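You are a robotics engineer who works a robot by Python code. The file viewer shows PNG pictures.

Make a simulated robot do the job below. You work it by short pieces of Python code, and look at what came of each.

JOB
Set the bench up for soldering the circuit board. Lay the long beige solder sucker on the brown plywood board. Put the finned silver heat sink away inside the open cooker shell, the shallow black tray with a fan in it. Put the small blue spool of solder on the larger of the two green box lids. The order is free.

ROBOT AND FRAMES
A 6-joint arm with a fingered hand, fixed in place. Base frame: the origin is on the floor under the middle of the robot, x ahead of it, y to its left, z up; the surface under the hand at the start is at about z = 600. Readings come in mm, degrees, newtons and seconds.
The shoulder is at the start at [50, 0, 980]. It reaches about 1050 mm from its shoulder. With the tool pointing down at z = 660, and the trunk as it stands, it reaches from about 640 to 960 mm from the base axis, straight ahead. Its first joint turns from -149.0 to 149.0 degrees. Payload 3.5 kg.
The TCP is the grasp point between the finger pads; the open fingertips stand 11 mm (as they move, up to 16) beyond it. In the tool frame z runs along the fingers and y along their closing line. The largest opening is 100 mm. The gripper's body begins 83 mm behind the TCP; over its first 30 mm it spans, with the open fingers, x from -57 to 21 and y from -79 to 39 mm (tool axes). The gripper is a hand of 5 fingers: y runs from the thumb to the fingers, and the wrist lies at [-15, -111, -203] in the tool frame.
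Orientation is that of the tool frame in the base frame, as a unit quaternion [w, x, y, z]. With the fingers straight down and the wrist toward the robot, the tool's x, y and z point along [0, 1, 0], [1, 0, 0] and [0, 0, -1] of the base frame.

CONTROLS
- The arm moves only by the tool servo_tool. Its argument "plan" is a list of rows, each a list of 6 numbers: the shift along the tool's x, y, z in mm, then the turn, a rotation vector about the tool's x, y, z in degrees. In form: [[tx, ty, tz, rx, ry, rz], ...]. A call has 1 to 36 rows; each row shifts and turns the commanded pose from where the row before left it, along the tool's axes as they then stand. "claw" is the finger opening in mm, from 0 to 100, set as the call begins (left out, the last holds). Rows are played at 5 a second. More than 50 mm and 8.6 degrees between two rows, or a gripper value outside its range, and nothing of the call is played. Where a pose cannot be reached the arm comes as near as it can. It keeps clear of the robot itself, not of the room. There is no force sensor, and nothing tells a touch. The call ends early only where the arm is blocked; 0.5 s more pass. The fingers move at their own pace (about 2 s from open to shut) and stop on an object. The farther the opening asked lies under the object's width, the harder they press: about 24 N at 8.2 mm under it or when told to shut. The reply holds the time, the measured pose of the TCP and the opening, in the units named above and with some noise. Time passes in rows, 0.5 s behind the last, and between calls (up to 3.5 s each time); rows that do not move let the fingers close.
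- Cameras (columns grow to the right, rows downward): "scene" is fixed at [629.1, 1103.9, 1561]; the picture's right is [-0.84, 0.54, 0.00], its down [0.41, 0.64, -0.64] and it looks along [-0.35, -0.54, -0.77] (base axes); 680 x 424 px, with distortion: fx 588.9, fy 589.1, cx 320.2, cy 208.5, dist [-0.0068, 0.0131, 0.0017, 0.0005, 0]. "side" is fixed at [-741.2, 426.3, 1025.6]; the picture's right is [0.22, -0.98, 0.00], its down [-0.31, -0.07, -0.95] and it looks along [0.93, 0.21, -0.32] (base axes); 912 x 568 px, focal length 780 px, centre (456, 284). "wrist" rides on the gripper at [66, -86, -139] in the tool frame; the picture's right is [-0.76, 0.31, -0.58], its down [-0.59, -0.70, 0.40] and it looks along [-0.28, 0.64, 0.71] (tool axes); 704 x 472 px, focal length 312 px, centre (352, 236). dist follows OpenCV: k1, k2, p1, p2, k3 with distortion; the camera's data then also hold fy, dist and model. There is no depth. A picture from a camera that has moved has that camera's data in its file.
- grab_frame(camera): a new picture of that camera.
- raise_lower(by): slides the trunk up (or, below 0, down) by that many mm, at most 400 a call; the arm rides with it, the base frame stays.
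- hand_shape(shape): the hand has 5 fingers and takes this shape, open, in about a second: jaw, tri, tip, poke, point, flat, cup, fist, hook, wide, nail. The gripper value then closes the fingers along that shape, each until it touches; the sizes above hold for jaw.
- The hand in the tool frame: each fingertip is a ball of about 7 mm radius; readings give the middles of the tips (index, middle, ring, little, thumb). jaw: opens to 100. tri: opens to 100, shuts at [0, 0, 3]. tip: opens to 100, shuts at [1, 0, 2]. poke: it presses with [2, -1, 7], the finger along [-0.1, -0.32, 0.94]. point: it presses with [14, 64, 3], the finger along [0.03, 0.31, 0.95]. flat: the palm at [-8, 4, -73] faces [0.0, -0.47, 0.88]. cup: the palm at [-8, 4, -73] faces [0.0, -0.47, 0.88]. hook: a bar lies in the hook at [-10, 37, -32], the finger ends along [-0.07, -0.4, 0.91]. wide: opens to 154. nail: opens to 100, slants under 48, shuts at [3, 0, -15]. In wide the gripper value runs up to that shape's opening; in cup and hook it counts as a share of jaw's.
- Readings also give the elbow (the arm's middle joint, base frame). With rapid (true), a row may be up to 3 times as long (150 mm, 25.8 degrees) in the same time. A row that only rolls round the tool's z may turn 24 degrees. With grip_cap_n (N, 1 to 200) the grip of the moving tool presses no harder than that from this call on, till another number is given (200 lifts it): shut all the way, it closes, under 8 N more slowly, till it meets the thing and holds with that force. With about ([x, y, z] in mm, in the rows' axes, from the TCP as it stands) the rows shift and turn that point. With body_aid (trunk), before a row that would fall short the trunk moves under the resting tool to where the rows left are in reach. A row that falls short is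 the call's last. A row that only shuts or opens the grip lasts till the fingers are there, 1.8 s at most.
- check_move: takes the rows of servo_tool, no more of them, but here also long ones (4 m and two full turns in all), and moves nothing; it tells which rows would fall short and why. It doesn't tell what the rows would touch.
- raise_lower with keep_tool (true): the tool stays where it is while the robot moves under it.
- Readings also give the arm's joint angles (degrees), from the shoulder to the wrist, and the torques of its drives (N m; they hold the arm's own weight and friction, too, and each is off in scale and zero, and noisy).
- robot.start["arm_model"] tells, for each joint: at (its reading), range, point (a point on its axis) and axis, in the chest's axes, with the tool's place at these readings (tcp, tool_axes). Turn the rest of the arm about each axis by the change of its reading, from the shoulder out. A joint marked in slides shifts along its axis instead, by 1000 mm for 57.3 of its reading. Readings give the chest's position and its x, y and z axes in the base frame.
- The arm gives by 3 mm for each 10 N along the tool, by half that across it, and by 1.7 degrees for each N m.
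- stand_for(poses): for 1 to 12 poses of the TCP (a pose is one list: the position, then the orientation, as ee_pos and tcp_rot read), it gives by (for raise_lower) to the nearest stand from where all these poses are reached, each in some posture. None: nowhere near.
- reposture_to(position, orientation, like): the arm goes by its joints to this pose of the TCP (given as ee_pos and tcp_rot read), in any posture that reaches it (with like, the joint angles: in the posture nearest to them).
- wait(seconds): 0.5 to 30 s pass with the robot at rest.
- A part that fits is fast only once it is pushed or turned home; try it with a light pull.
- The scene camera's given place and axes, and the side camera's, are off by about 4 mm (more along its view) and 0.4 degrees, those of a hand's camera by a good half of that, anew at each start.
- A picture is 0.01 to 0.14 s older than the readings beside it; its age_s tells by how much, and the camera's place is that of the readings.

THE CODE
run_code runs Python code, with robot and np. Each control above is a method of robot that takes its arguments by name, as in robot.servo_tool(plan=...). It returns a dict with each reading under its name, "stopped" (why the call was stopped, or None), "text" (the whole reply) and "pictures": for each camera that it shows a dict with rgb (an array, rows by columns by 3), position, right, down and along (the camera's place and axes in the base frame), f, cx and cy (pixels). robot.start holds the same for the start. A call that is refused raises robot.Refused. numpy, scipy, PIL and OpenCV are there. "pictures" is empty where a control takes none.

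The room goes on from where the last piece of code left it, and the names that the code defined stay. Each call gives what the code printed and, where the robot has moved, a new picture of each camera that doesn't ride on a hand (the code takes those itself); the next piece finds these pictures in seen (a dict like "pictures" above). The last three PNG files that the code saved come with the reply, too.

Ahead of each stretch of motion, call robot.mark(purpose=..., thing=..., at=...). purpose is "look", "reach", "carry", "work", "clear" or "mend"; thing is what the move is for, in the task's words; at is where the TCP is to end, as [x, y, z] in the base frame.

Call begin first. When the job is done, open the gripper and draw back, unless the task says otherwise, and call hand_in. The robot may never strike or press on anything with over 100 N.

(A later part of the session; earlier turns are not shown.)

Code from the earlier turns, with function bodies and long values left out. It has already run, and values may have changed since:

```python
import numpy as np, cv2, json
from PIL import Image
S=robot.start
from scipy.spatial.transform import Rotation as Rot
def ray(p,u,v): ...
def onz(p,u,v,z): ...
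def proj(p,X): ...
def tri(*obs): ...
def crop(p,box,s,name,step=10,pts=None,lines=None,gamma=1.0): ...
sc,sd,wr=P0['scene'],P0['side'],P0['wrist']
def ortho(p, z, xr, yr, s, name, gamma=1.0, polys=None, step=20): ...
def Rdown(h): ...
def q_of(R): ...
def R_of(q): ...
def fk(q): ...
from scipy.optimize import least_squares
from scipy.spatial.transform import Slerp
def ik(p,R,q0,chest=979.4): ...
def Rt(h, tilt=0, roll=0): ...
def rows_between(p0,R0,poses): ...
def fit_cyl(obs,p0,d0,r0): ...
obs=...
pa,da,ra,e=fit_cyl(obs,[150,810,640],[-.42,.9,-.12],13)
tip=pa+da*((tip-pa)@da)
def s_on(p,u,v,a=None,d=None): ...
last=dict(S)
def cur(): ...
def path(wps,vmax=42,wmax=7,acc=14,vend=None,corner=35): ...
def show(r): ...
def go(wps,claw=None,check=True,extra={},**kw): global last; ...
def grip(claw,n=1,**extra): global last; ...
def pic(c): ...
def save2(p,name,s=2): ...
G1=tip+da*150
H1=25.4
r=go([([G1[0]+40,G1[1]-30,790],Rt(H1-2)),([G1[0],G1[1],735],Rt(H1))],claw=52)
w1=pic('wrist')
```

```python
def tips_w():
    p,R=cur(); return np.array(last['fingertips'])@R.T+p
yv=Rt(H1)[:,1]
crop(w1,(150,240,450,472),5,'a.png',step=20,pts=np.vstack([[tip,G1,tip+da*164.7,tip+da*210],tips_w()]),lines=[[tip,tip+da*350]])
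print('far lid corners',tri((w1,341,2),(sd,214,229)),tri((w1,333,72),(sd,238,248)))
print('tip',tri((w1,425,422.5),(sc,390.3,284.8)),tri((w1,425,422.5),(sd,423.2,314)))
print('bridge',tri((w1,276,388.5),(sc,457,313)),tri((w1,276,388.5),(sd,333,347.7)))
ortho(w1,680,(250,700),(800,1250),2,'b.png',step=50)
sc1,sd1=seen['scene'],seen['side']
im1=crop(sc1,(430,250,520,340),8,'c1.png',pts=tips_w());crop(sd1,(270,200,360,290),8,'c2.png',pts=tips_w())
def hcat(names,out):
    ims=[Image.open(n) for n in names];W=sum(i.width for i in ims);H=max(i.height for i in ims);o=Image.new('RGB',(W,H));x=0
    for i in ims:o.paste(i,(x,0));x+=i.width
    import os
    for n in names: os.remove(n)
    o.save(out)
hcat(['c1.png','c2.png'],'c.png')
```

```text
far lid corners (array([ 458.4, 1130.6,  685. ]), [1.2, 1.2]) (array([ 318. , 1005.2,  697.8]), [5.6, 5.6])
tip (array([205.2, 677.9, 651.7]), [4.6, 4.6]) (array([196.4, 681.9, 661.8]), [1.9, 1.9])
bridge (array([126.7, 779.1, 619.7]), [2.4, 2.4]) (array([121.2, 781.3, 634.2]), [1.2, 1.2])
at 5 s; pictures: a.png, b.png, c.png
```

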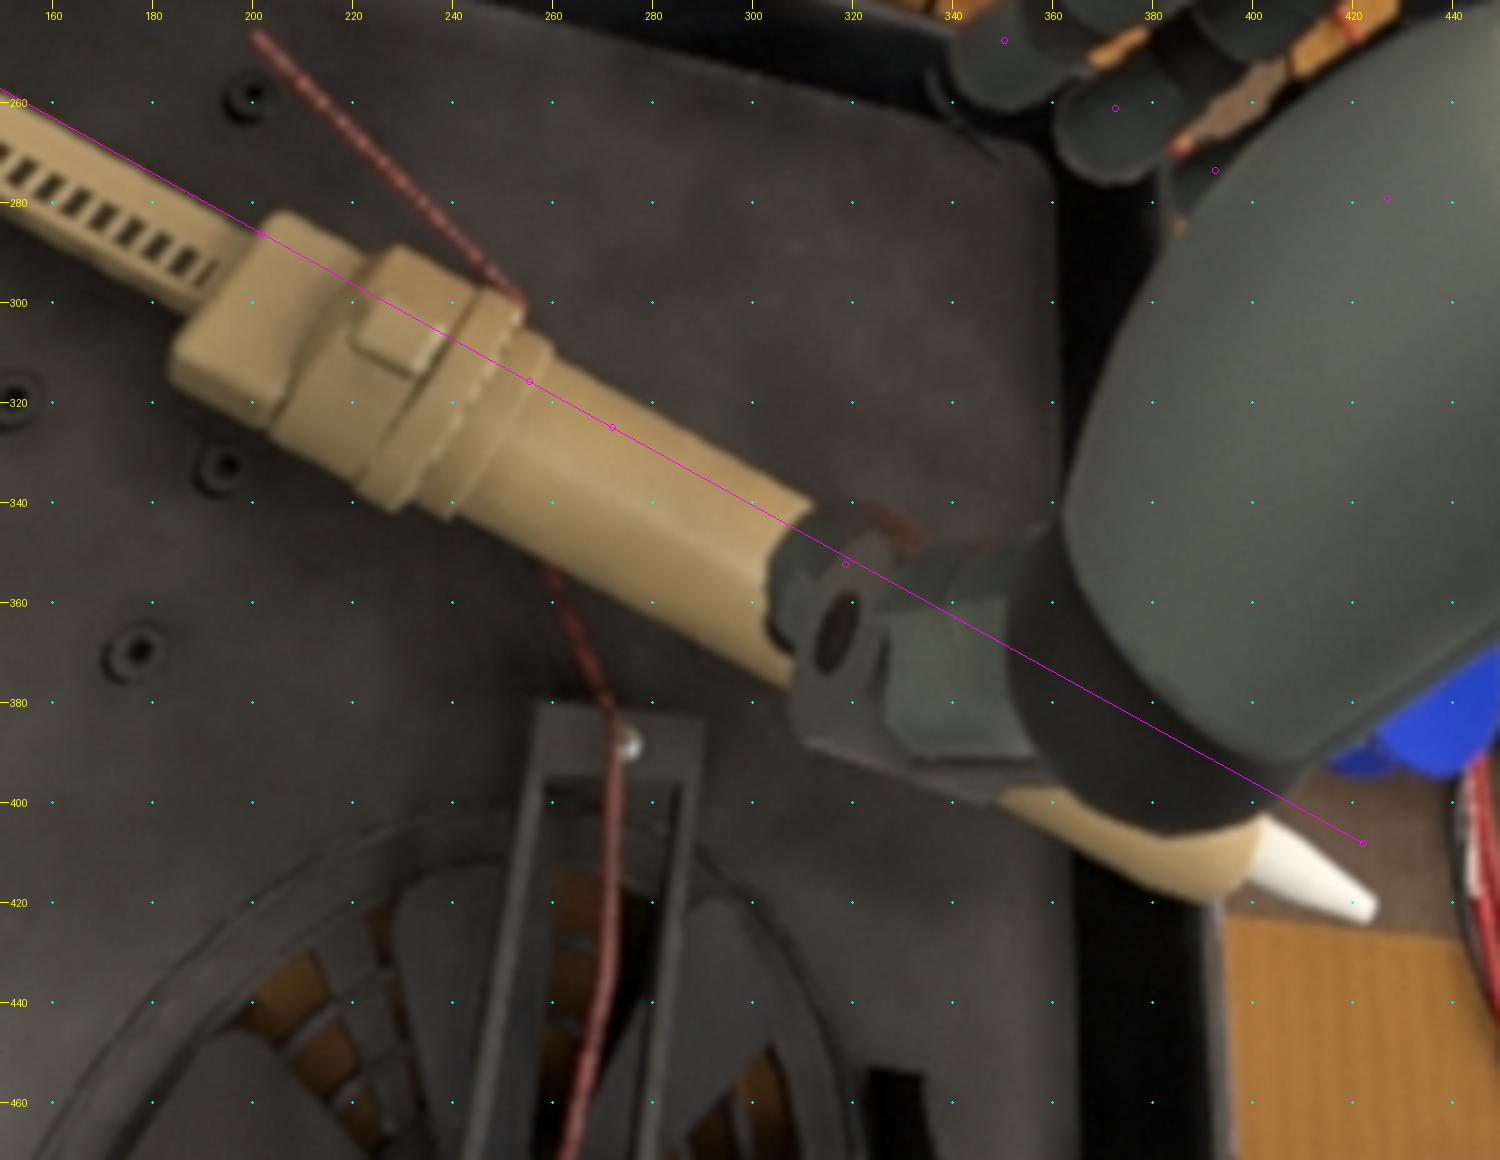

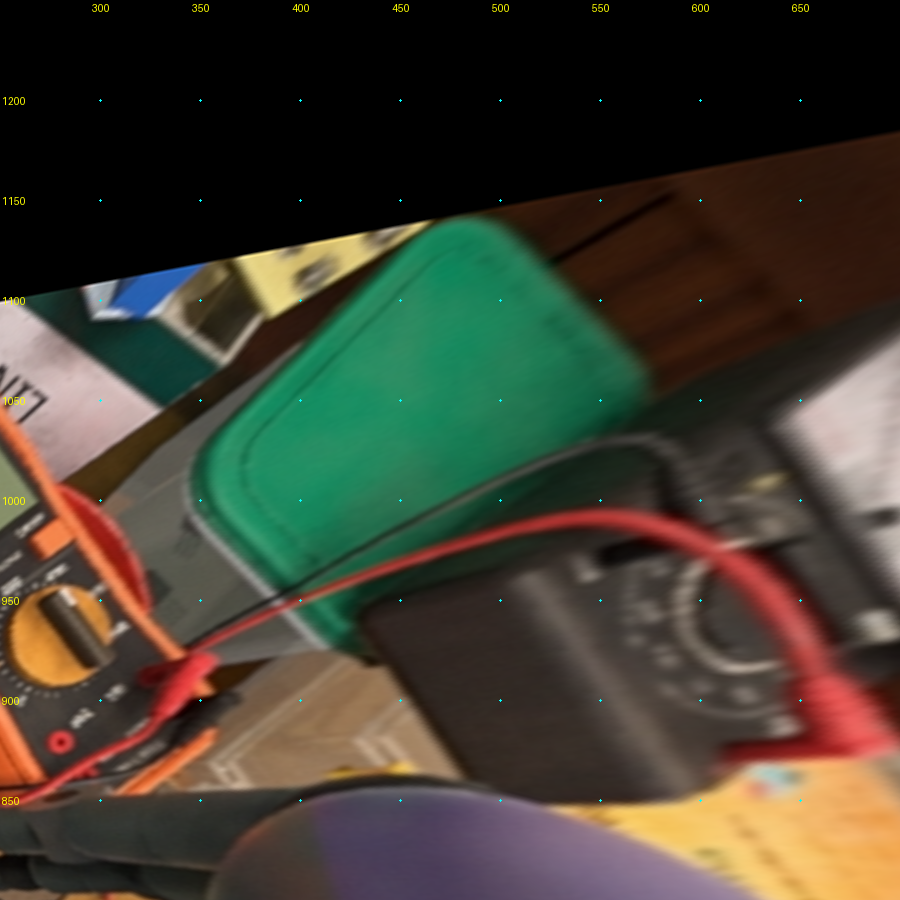

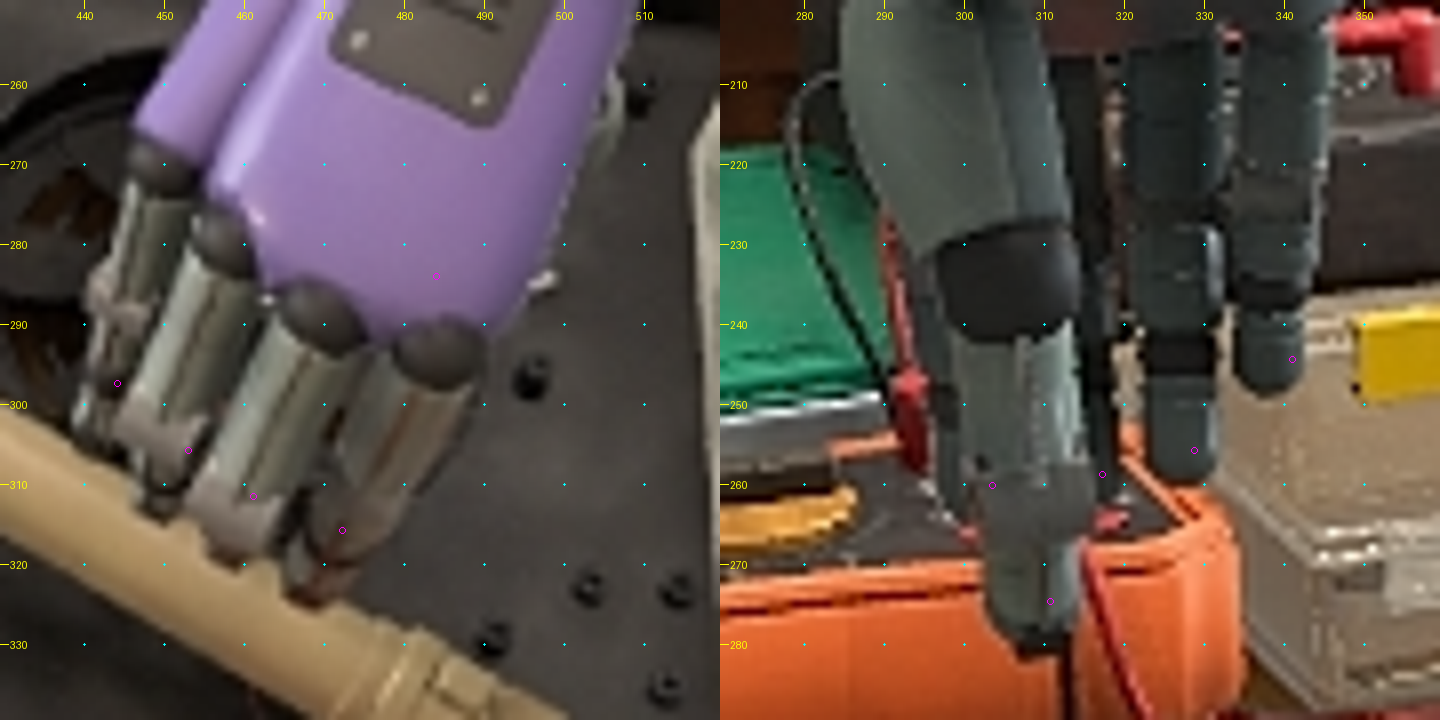

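```python
t0=np.array(S['fingertips'])@R_of(S['tcp_rot']).T+np.array(S['ee_pos']); t1=tips_w()
crop(sc,(100,180,210,270),8,'c1.png',pts=t0);crop(sd,(550,70,620,160),8,'c2.png',pts=t0);hcat(['c1.png','c2.png'],'a.png')
crop(w1,(0,30,400,430),4,'b.png',step=20,gamma=0.6)
crop(sc,(400,300,600,424),8,'c.png',step=10,gamma=0.6)
```

```text
at 5 s; pictures: a.png, b.png, c.png
```

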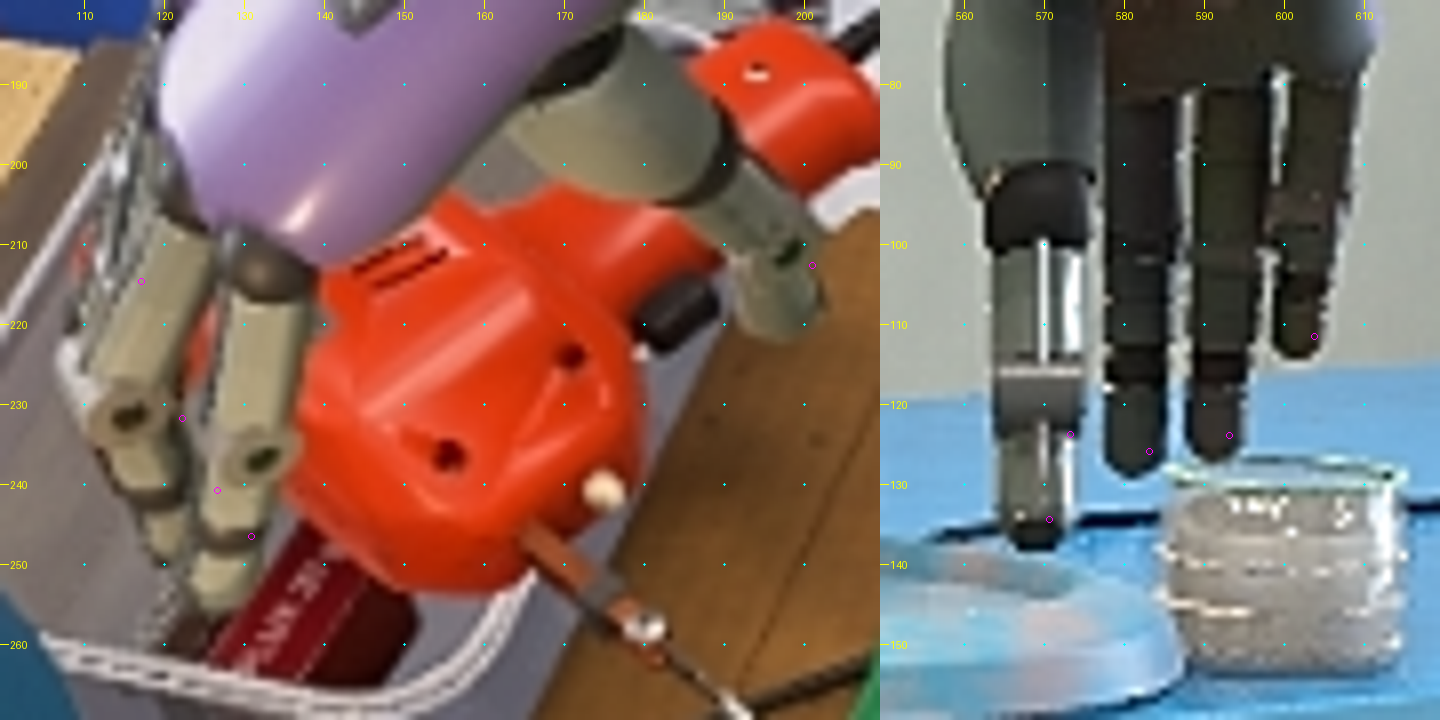

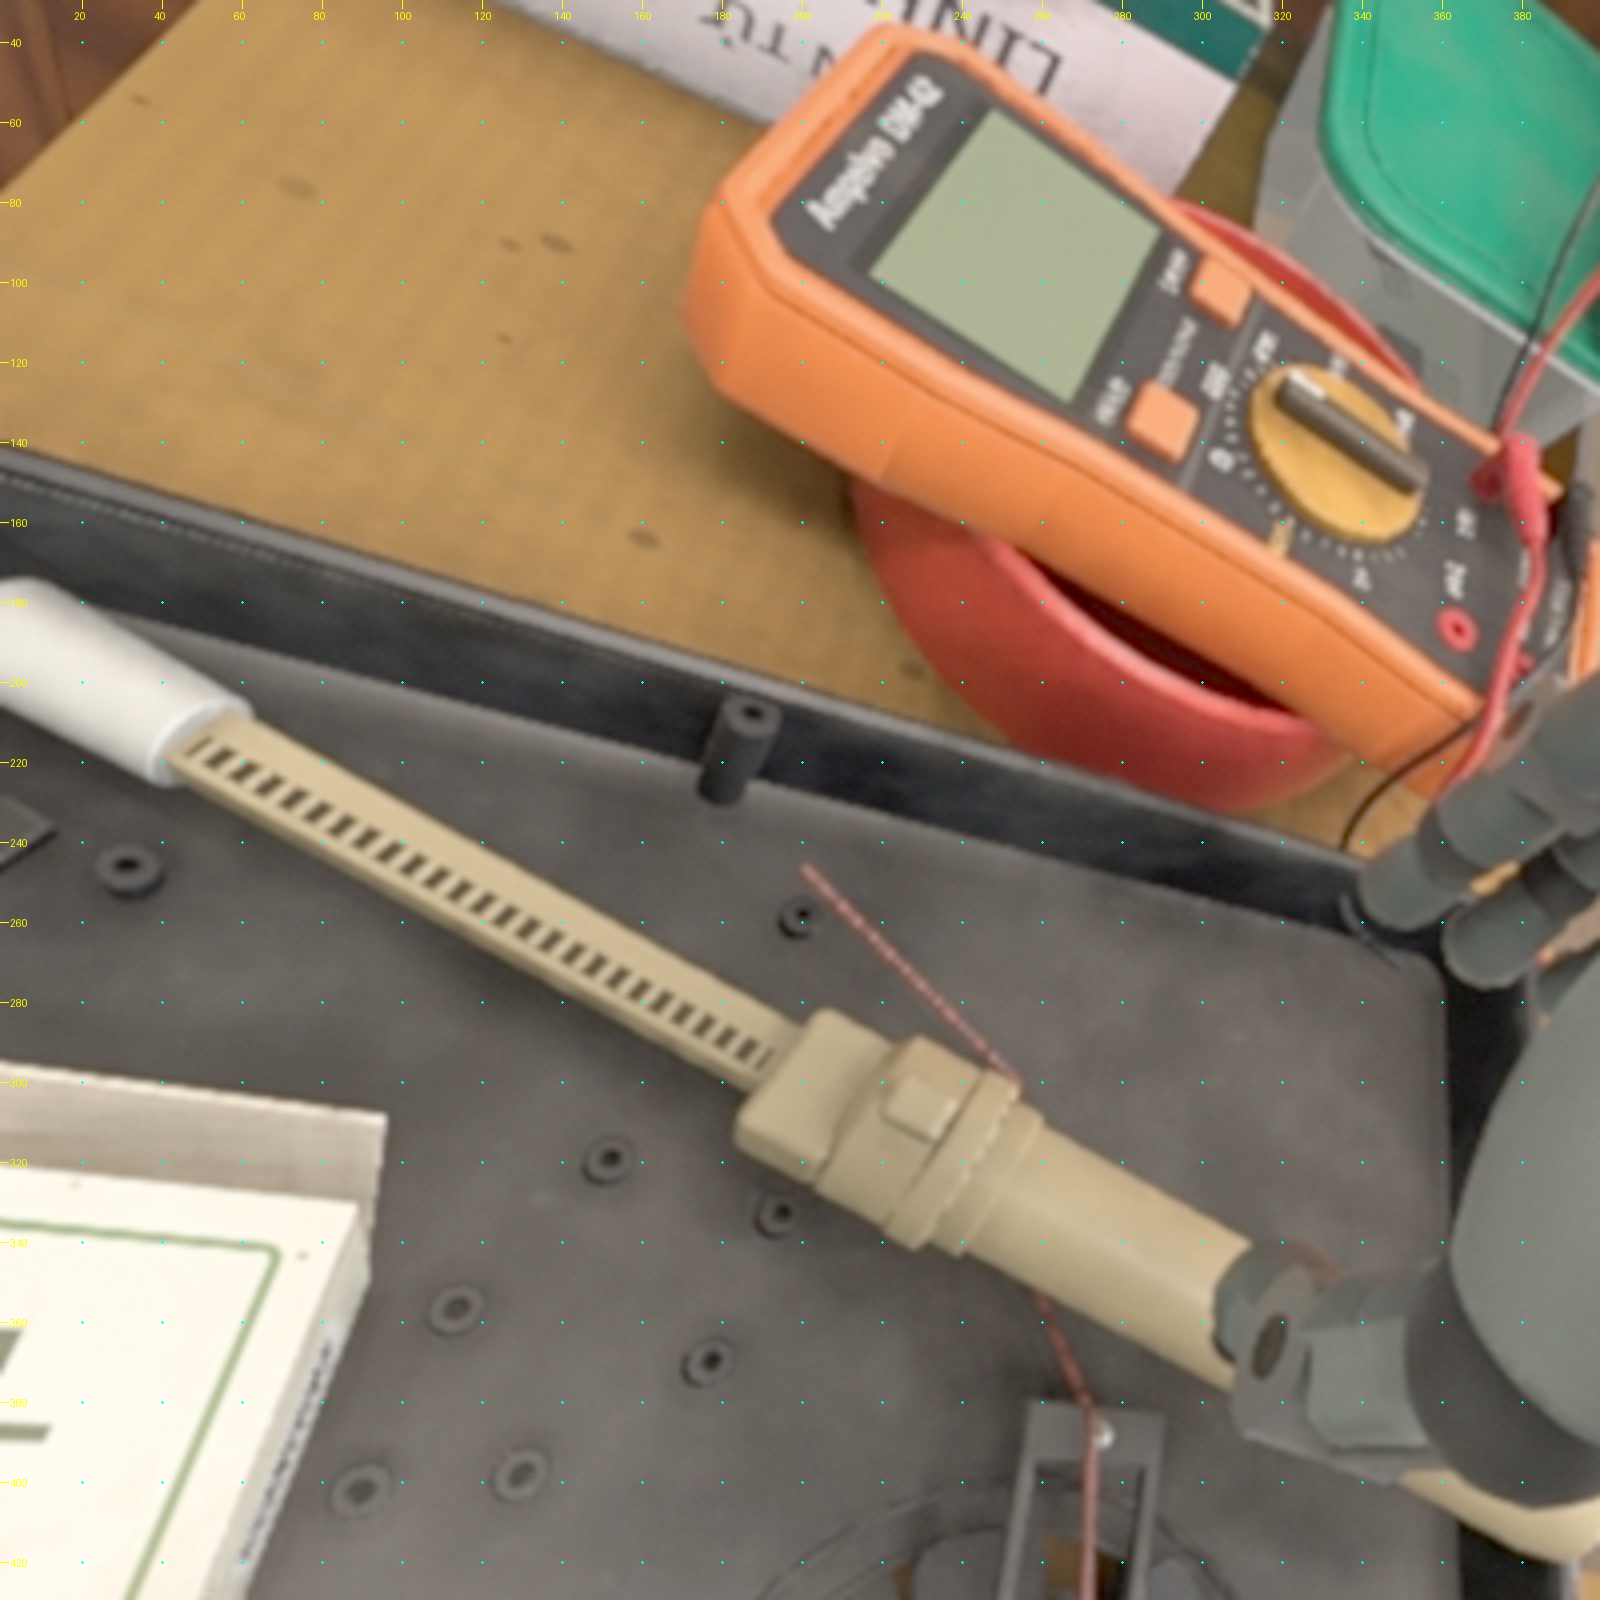

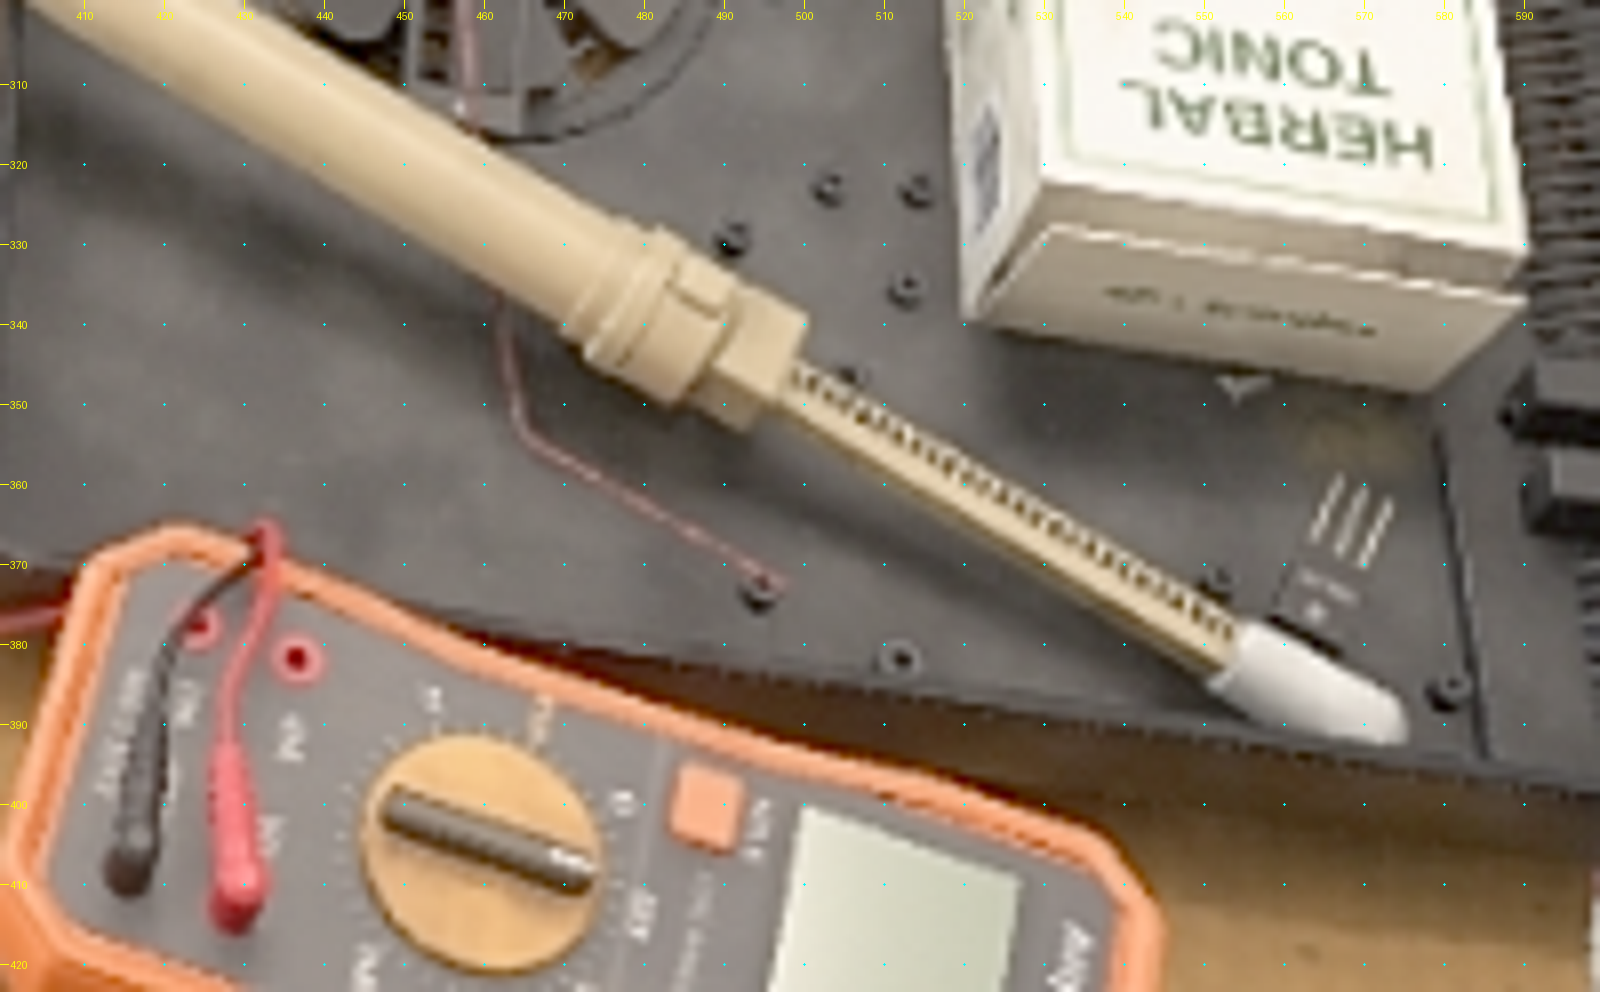

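```python
RAW={'sc':sc,'sd':sd,'w0':wr,'w1':w1}
grp=lambda k:{'sc':0,'sd':1}.get(k,2)
def corr(p,x):
    M=np.stack([p['right'],p['down'],p['along']],1).astype(float)
    M2=M@Rot.from_rotvec(np.radians(x[3:])).as_matrix()
    q=dict(p);q['position']=np.array(p['position'])+M@x[:3];q['right'],q['down'],q['along']=M2.T;return q
FT=[('sc',t0[0],127.2,252.3),('sc',t0[4],196.5,217.5),('sc',t1[0],468.7,321),('sc',t1[1],458,316.3),('sc',t1[2],449.7,310.7),
    ('sd',t0[4],569,133.8),('sd',t0[1],581.3,124.8),('sd',t0[2],591.3,123),('sd',t0[3],602,110.5),('sd',t1[4],308.2,276),('sd',t1[2],327,255.3),('sd',t1[3],338,244.7),
    ('w1',t1[0],350.5,250.3),('w1',t1[1],372.5,264.8)]
PT={'spool':[('sc',351.4,313.2),('sd',441.5,317.6)],'h1':[('sc',344.1,228),('sd',547.1,345)],'h2':[('sc',332.9,230.9),('sd',553.9,338.9)],
 'tip':[('sc',390.3,284.8),('sd',423.2,314),('w1',424.5,422)],'bridge':[('sc',457,313),('sd',333,347.7),('w1',275.5,388.5)],
 'b1':[('sc',113,325.5),('sd',572.5,210.5),('w0',298.5,248.5)],'b2':[('sd',531,199.7),('w0',269,163.5)],'b3':[('sc',232,414.5),('sd',434.5,216.5)],
 'ph':[('sc',241.2,291.8),('sd',521.5,227.8),('w0',101.5,406)],'pc':[('sc',185.3,392.5),('sd',473,203.7),('w0',123,170)],'pc2':[('sc',239,398.5),('sd',436,210.7)],
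 'blue':[('sc',106,359),('sd',524,167.5),('w0',262,142)],'fan':[('sc',459.5,281.5),('sd',354.5,366)],
 'bx1':[('sc',525,249),('sd',287.5,382)],'bx2':[('sc',580,256.5),('sd',193.5,408.5)],'bx4':[('sc',530,321.8),('sd',235,335),('w1',88.5,331)],
 'p1':[('sc',512.2,381.8),('w1',187.5,207.5),('sd',230.3,327.5)],'p2':[('sc',494.7,372.3),('w1',200,258.2)],'p3':[('sc',491.3,328.5),('w1',177.3,369.5)],'p4':[('sc',503.5,322.5),('w1',130,398)],
 'p5':[('sc',514.5,322.7),('w1',90,402)],'p6':[('sc',513,335.3),('w1',113.3,356.7)],
 'sock':[('sc',436.5,381.7),('w1',364,187),('sd',303,266)],'lcd1':[('sc',500,400.5),('w1',266.5,130),('sd',235.5,276.5)],'lcd2':[('sc',527,409.3),('w1',216.5,97.5),('sd',207,279.5)]}
def bundle():
    global CX,PX
    names=list(PT); X0=np.array([tri(*[(RAW[k],u,v) for k,u,v in PT[n]])[0] for n in names])
    def res(x):
        c=x[:18].reshape(3,6);X=x[18:].reshape(-1,3);C={k:corr(p,c[grp(k)]) for k,p in RAW.items()};o=[]
        for k,t,u,v in FT:o+=list((proj(C[k],t)[0]-[u,v])/(0.8 if grp(k)<2 else 1.5))
        for n,Xi in zip(names,X):
            for k,u,v in PT[n]:o+=list((proj(C[k],Xi)[0]-[u,v])/(0.6 if grp(k)<2 else 1.2))
        o+=list(c[0]/[4,4,7,.4,.4,.4])+list(c[1]/[4,4,7,.4,.4,.4])+list(c[2]/[2.5,2.5,3,.3,.3,.3]);return np.array(o)
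    r=least_squares(res,np.r_[np.zeros(18),X0.ravel()],loss='soft_l1');CX=r.x[:18].reshape(3,6);PX=dict(zip(names,r.x[18:].reshape(-1,3)))
    print(CX.round(2),'rms',np.sqrt(np.mean(r.fun**2)))
    C={k:corr(p,CX[grp(k)]) for k,p in RAW.items()}
    for n in names:print(n,PX[n].round(1),[(k,(proj(C[k],PX[n])[0]-[u,v]).round(1).tolist()) for k,u,v in PT[n]])
    print([(k,(proj(C[k],t)[0]-[u,v]).round(1).tolist()) for k,t,u,v in FT])
    return C
C=bundle()
obs=[(C['sc'] if p is sc else C['sd'],u,v) for p,u,v in obs]+[(C['w1'],262,312),(C['w1'],310,339.5),(C['w1'],245,344.5),(C['w1'],305,376),(C['w1'],370,411)]
pa,da,ra,e=fit_cyl(obs,[150,810,640],[-.42,.9,-.12],13);print(pa,da,ra,e)
tip=pa+da*((PX['tip']-pa)@da);G1=tip+da*150;print(tip,G1,np.degrees(np.arctan2(da[1],da[0])),np.degrees(np.arcsin(da[2])))
print('collar',s_on(C['sc'],473.5,333),s_on(C['w1'],249.5,326))
```

```text
[[ 2.96 -3.99  3.03  0.19  0.13 -0.08]
 [ 4.03 -1.66  0.57 -0.09 -0.07  0.1 ]
 [ 0.12 -1.61  1.77 -0.07 -0.04 -0.13]] rms 0.5500394775693292
spool [280.2 676.  624.4] [('sc', [0.1, 0.1]), ('sd', [0.1, -0.0])]
h1 [186.1 513.7 635.5] [('sc', [0.1, 0.1]), ('sd', [0.1, -0.0])]
h2 [209.  507.4 635.3] [('sc', [0.1, 0.1]), ('sd', [0.0, -0.0])]
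tip [200.5 681.2 659.3] [('sc', [-0.0, -0.1]), ('sd', [0.2, -0.2]), ('w1', [-1.4, -0.2])]
bridge [123.7 781.1 632.9] [('sc', [-0.3, -0.1]), ('sd', [-0.3, 0.1]), ('w1', [0.2, 0.1])]
b1 [649.8 522.6 705.8] [('sc', [0.1, 0.3]), ('sd', [0.2, -0.2]), ('w0', [0.1, 0.2])]
b2 [728.5 608.8 704.4] [('sd', [-0.1, 0.0]), ('w0', [0.2, 0.1])]
b3 [554.  756.2 704.7] [('sc', [-0.3, -0.2]), ('sd', [-0.5, 0.1])]
ph [447.6 587.3 720.6] [('sc', [-0.1, 0.3]), ('sd', [-0.3, -0.1]), ('w0', [0.5, 0.7])]
pc [598.7 695.9 720.6] [('sc', [-0.5, -0.2]), ('sd', [-0.1, 0.2]), ('w0', [-0.8, 0.0])]
pc2 [535.5 747.5 720.1] [('sc', [0.1, 0.1]), ('sd', [0.2, -0.1])]
blue [674.9 617.2 776.5] [('sc', [0.2, 0.5]), ('sd', [-0.4, -0.6]), ('w0', [2.5, 4.8])]
fan [ 75.1 733.8 633.8] [('sc', [0.2, 0.1]), ('sd', [0.2, -0.0])]
bx1 [-54.7 759.6 670.7] [('sc', [0.0, 0.0]), ('sd', [0.0, -0.0])]
bx2 [-128.2  825.6  669.7] [('sc', [-0.7, -0.1]), ('sd', [-0.3, -0.0])]
bx4 [ 50.6 874.7 671.4] [('sc', [0.0, -0.0]), ('sd', [0.3, 0.0]), ('w1', [-0.3, -0.4])]
p1 [137.5 930.6 642.3] [('sc', [0.0, -0.2]), ('w1', [0.1, -0.6]), ('sd', [0.1, 0.2])]
p2 [135.6 897.1 613.8] [('sc', [0.1, 0.0]), ('w1', [0.1, 0.1])]
p3 [ 82.5 832.7 614.3] [('sc', [0.1, 0.1]), ('w1', [0.2, 0.2])]
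p4 [ 54.  834.7 611.9] [('sc', [0.0, 0.0]), ('w1', [0.0, 0.0])]
p5 [ 37.9 846.  612.6] [('sc', [0.0, 0.0]), ('w1', [0.0, 0.0])]
p6 [ 57.8 862.6 611.6] [('sc', [0.0, 0.0]), ('w1', [0.0, 0.0])]
sock [263.4 877.3 693.8] [('sc', [0.2, 0.1]), ('w1', [-0.1, -0.2]), ('sd', [0.3, 0.0])]
lcd1 [201.4 951.6 692.4] [('sc', [-0.2, 0.0]), ('w1', [-0.8, -0.3]), ('sd', [0.2, -0.1])]
lcd2 [177.5 983.1 693.3] [('sc', [-0.4, -0.1]), ('w1', [0.3, 0.1]), ('sd', [-0.8, 0.0])]
[('sc', [-0.6, -1.1]), ('sc', [0.8, -0.5]), ('sc', [0.7, -0.1]), ('sc', [0.3, 0.3]), ('sc', [0.5, 0.1]), ('sd', [-0.1, 0.1]), ('sd', [0.3, 0.6]), ('sd', [0.3, 0.3]), ('sd', [0.1, 0.4]), ('sd', [0.2, -1.0]), ('sd', [-0.4, 0.7]), ('sd', [0.8, -0.0]), ('w1', [-0.1, -0.4]), ('w1', [0.3, -1.1])]
[141.14975555 806.1326822  641.97097208] [-0.42191256  0.89712886 -0.1309565 ] 12.483345031502472 [-0.8  0.7  0.7 -1.  -0.5  0.  -0.3  0.   0.3  0.2  0.7  1.1  0.5  0.3
 -0.3 -0.8 -0.8]
[199.96728583 681.06671172 660.227215  ] [136.6804019  815.63604027 640.5837393 ] 115.18722812652081 -7.524868545902422
collar (np.float64(165.6), array([130.1, 829.7, 638.5])) (np.float64(166.1), array([129.9, 830. , 638.5]))
at 5 s; pictures: none, as the robot has not moved
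```

```python
H1=25.2
robot.mark(purpose='reach',thing='solder sucker',at=[float(G1[0]),float(G1[1]),float(G1[2]+1.5)])
r=go([([G1[0],G1[1],690],Rt(H1)),([G1[0],G1[1],G1[2]+1.5],Rt(H1))],vend=7)
wc=lambda p:corr(p,CX[2]); scc=lambda p:corr(p,CX[0]); sdc=lambda p:corr(p,CX[1])
w2=wc(pic('wrist'))
crop(w2,(150,130,500,420),4,'a.png',step=20,pts=tips_w(),lines=[[tip,tip+da*350]])
p,R=cur();print('axis in tool',R.T@(G1-p))
```

```text
7 rows
t 6.3 stopped None pos [137.2, 816.6, 641.6] head 25.1 zaxis [-0.     0.007 -1.   ] w 53.9
 tips [[6.4, 31.9, 3.8], [-11.6, 34.1, 3.9], [-26.7, 33.3, 0.7], [-43.7, 35.3, -13.0], [0.2, -34.2, 3.6]]
 q [-90.5, 79.9, 0.0, 16.3, -36.5, -66.9, 76.4] tau [-0.26, 20.05, 0.27, -4.76, -0.47, 0.15, 0.24] chest [-2.2, 3.2, 980.8]
axis in tool [-0.65971208 -0.88201147  1.00936716]
at 6 s; pictures: scene, side, a.png
```

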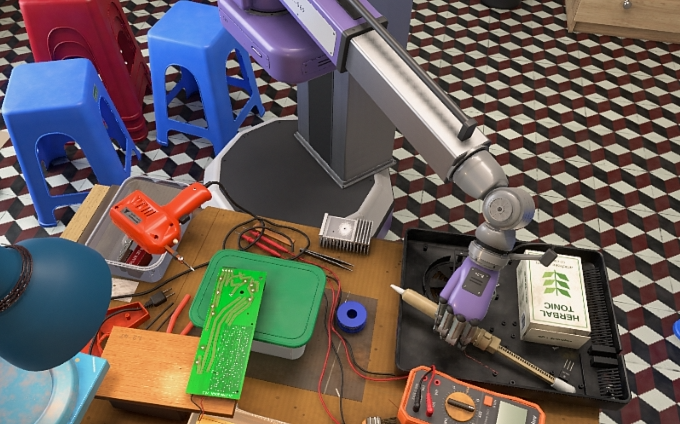

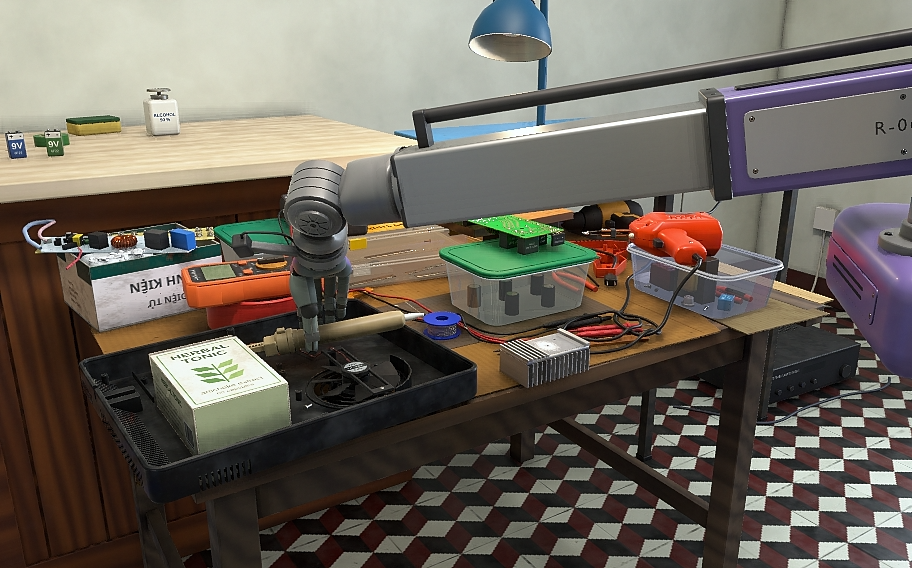

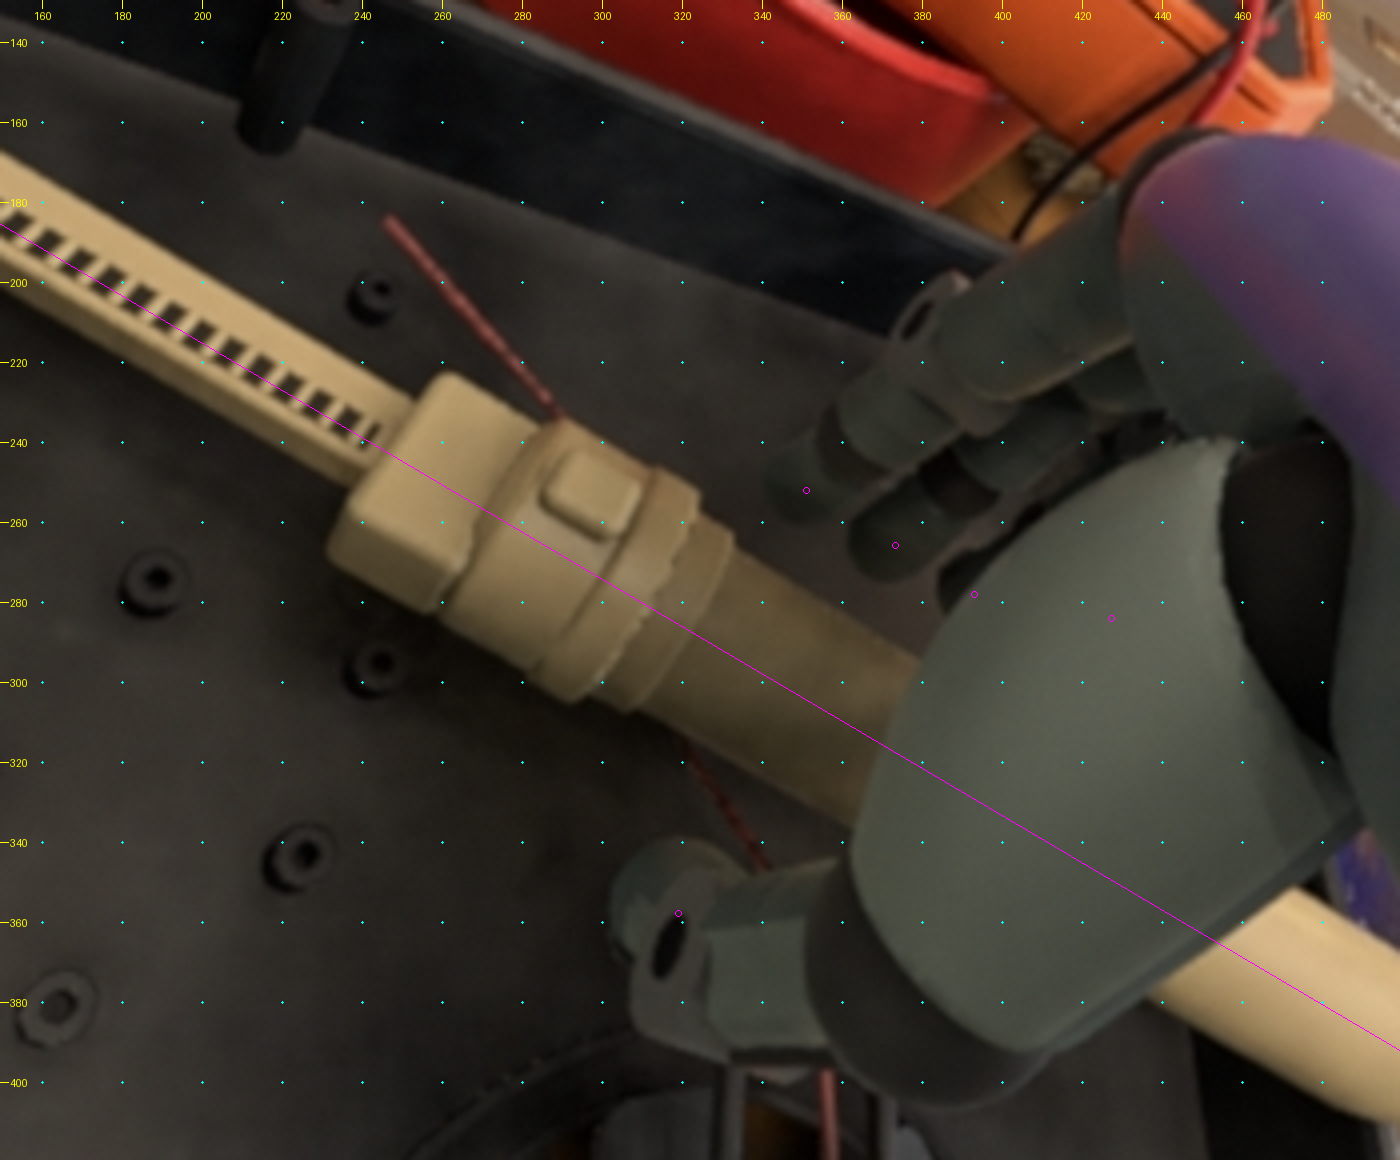

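```python
r=grip(14)
w3=wc(pic('wrist'))
crop(w3,(0,60,600,472),2,'a.png',step=20,pts=tips_w(),lines=[[tip,tip+da*350]])
crop(sdc(pic('side')),(240,270,440,380),7,'b.png',pts=tips_w(),lines=[[tip,tip+da*350]],gamma=0.7)
```

```text
t 8.0 stopped None pos [137.1, 816.6, 641.9] head 25.3 zaxis [-0.     0.007 -1.   ] w 14.2
 tips [[5.5, 13.1, 4.3], [-10.0, 14.2, 4.2], [-27.5, 13.9, 0.7], [-42.4, 11.7, -11.2], [1.2, -17.7, 1.9]]
 q [-90.5, 79.9, 0.0, 16.2, -36.4, -66.7, 76.3] tau [0.82, 20.94, 0.61, -4.35, -0.53, 0.13, 0.35] chest [-2.2, 3.1, 980.8]
at 8 s; pictures: scene, side, a.png, b.png
```

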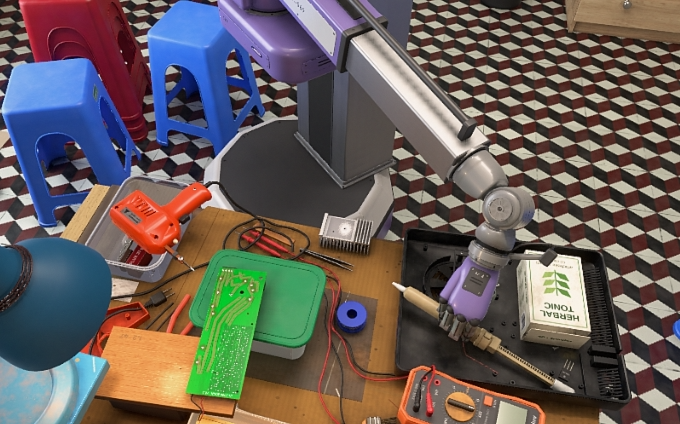

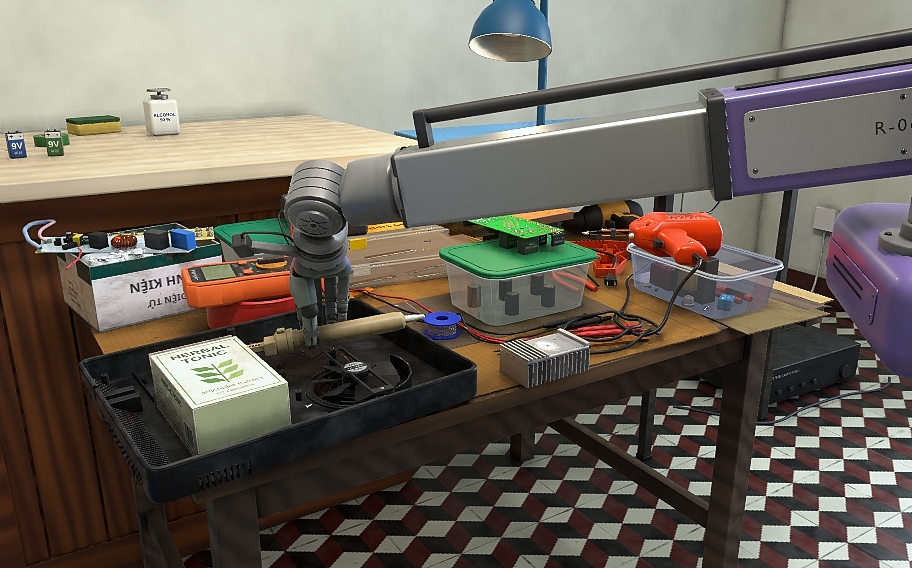

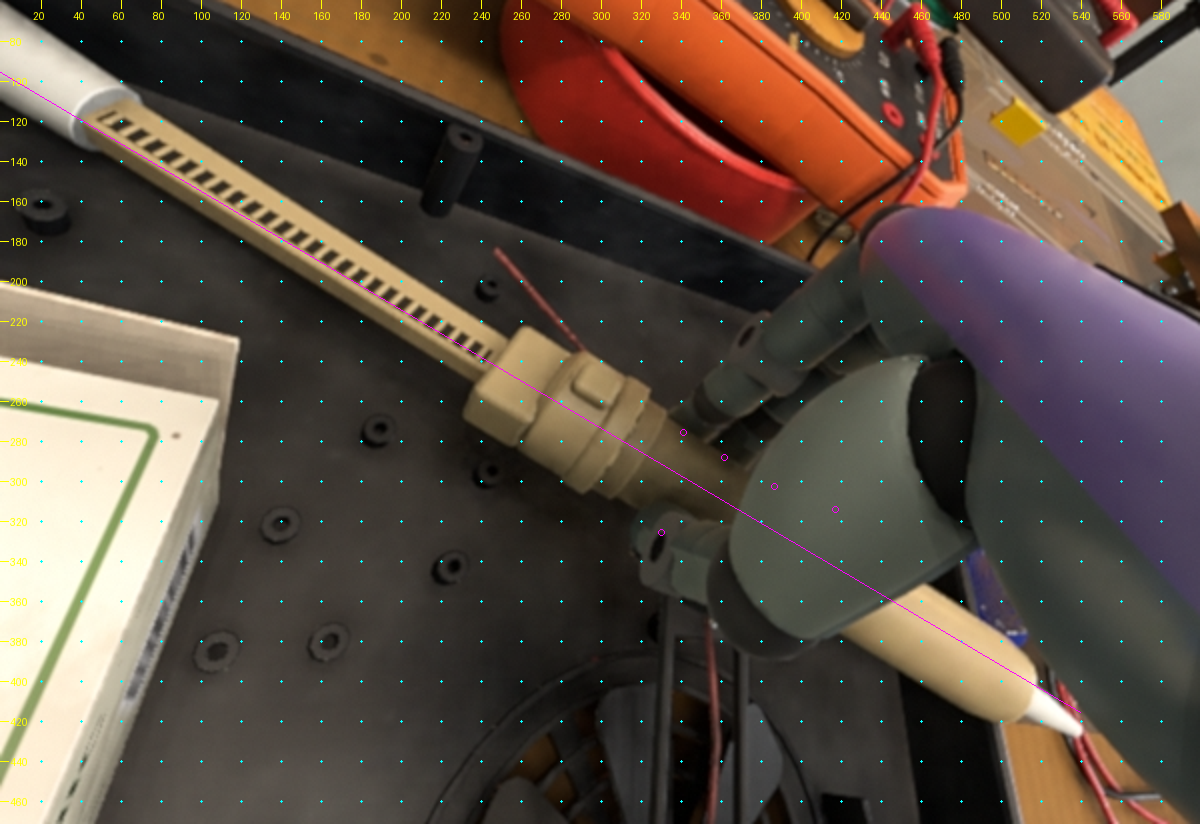

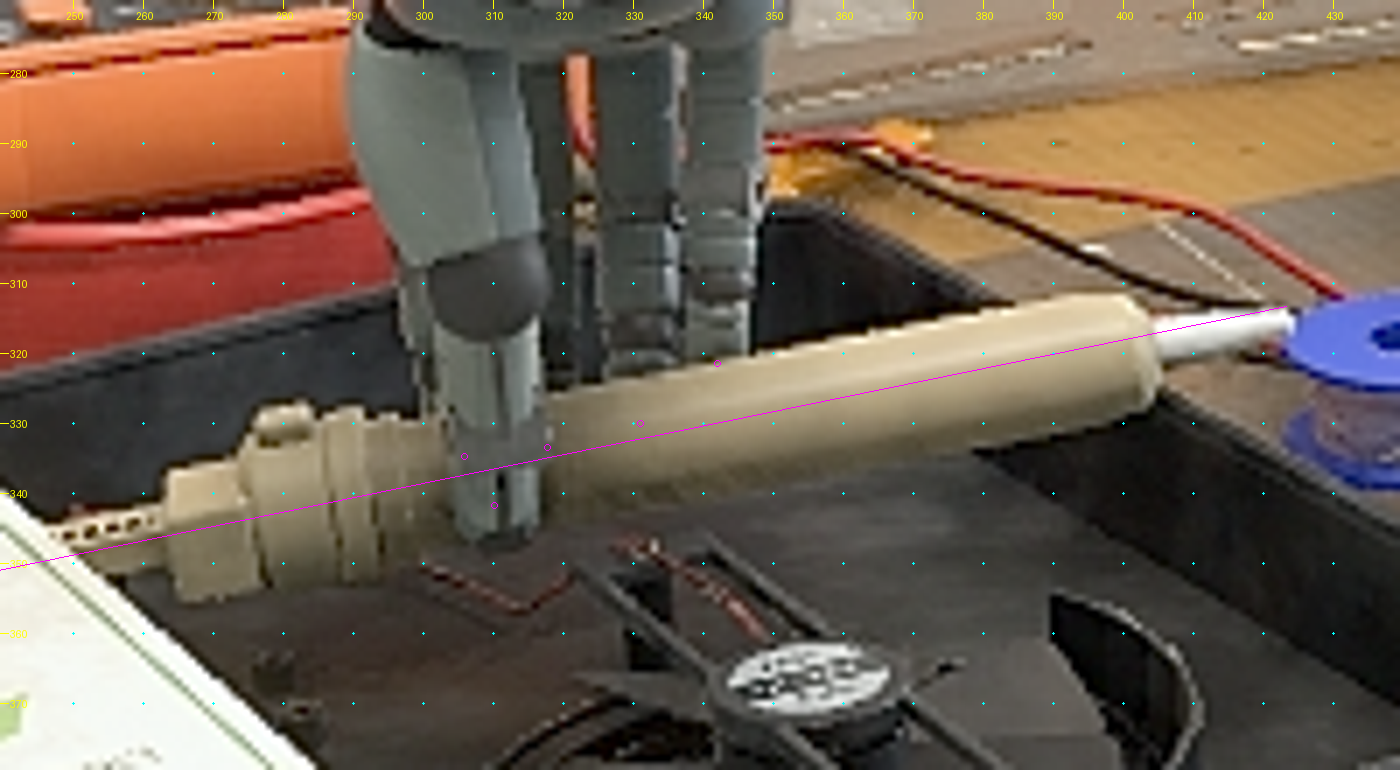

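```python
r=grip(4)
w3=wc(pic('wrist'))
crop(w3,(200,180,560,450),4,'a.png',step=20,pts=tips_w(),lines=[[tip,tip+da*350]],gamma=0.7)
```

```text
t 8.8 stopped None pos [137.0, 816.6, 641.8] head 25.3 zaxis [-0.     0.007 -1.   ] w 12.6
 tips [[6.6, 13.1, 3.4], [-10.3, 12.9, 4.5], [-28.3, 12.4, 0.6], [-42.3, 11.5, -11.4], [-0.2, -19.4, 3.4]]
 q [-90.5, 79.9, 0.0, 16.2, -36.4, -66.7, 76.2] tau [0.55, 20.77, 0.37, -4.62, -0.59, 0.26, 0.38] chest [-2.2, 3.2, 980.8]
at 9 s; pictures: scene, side, a.png
```

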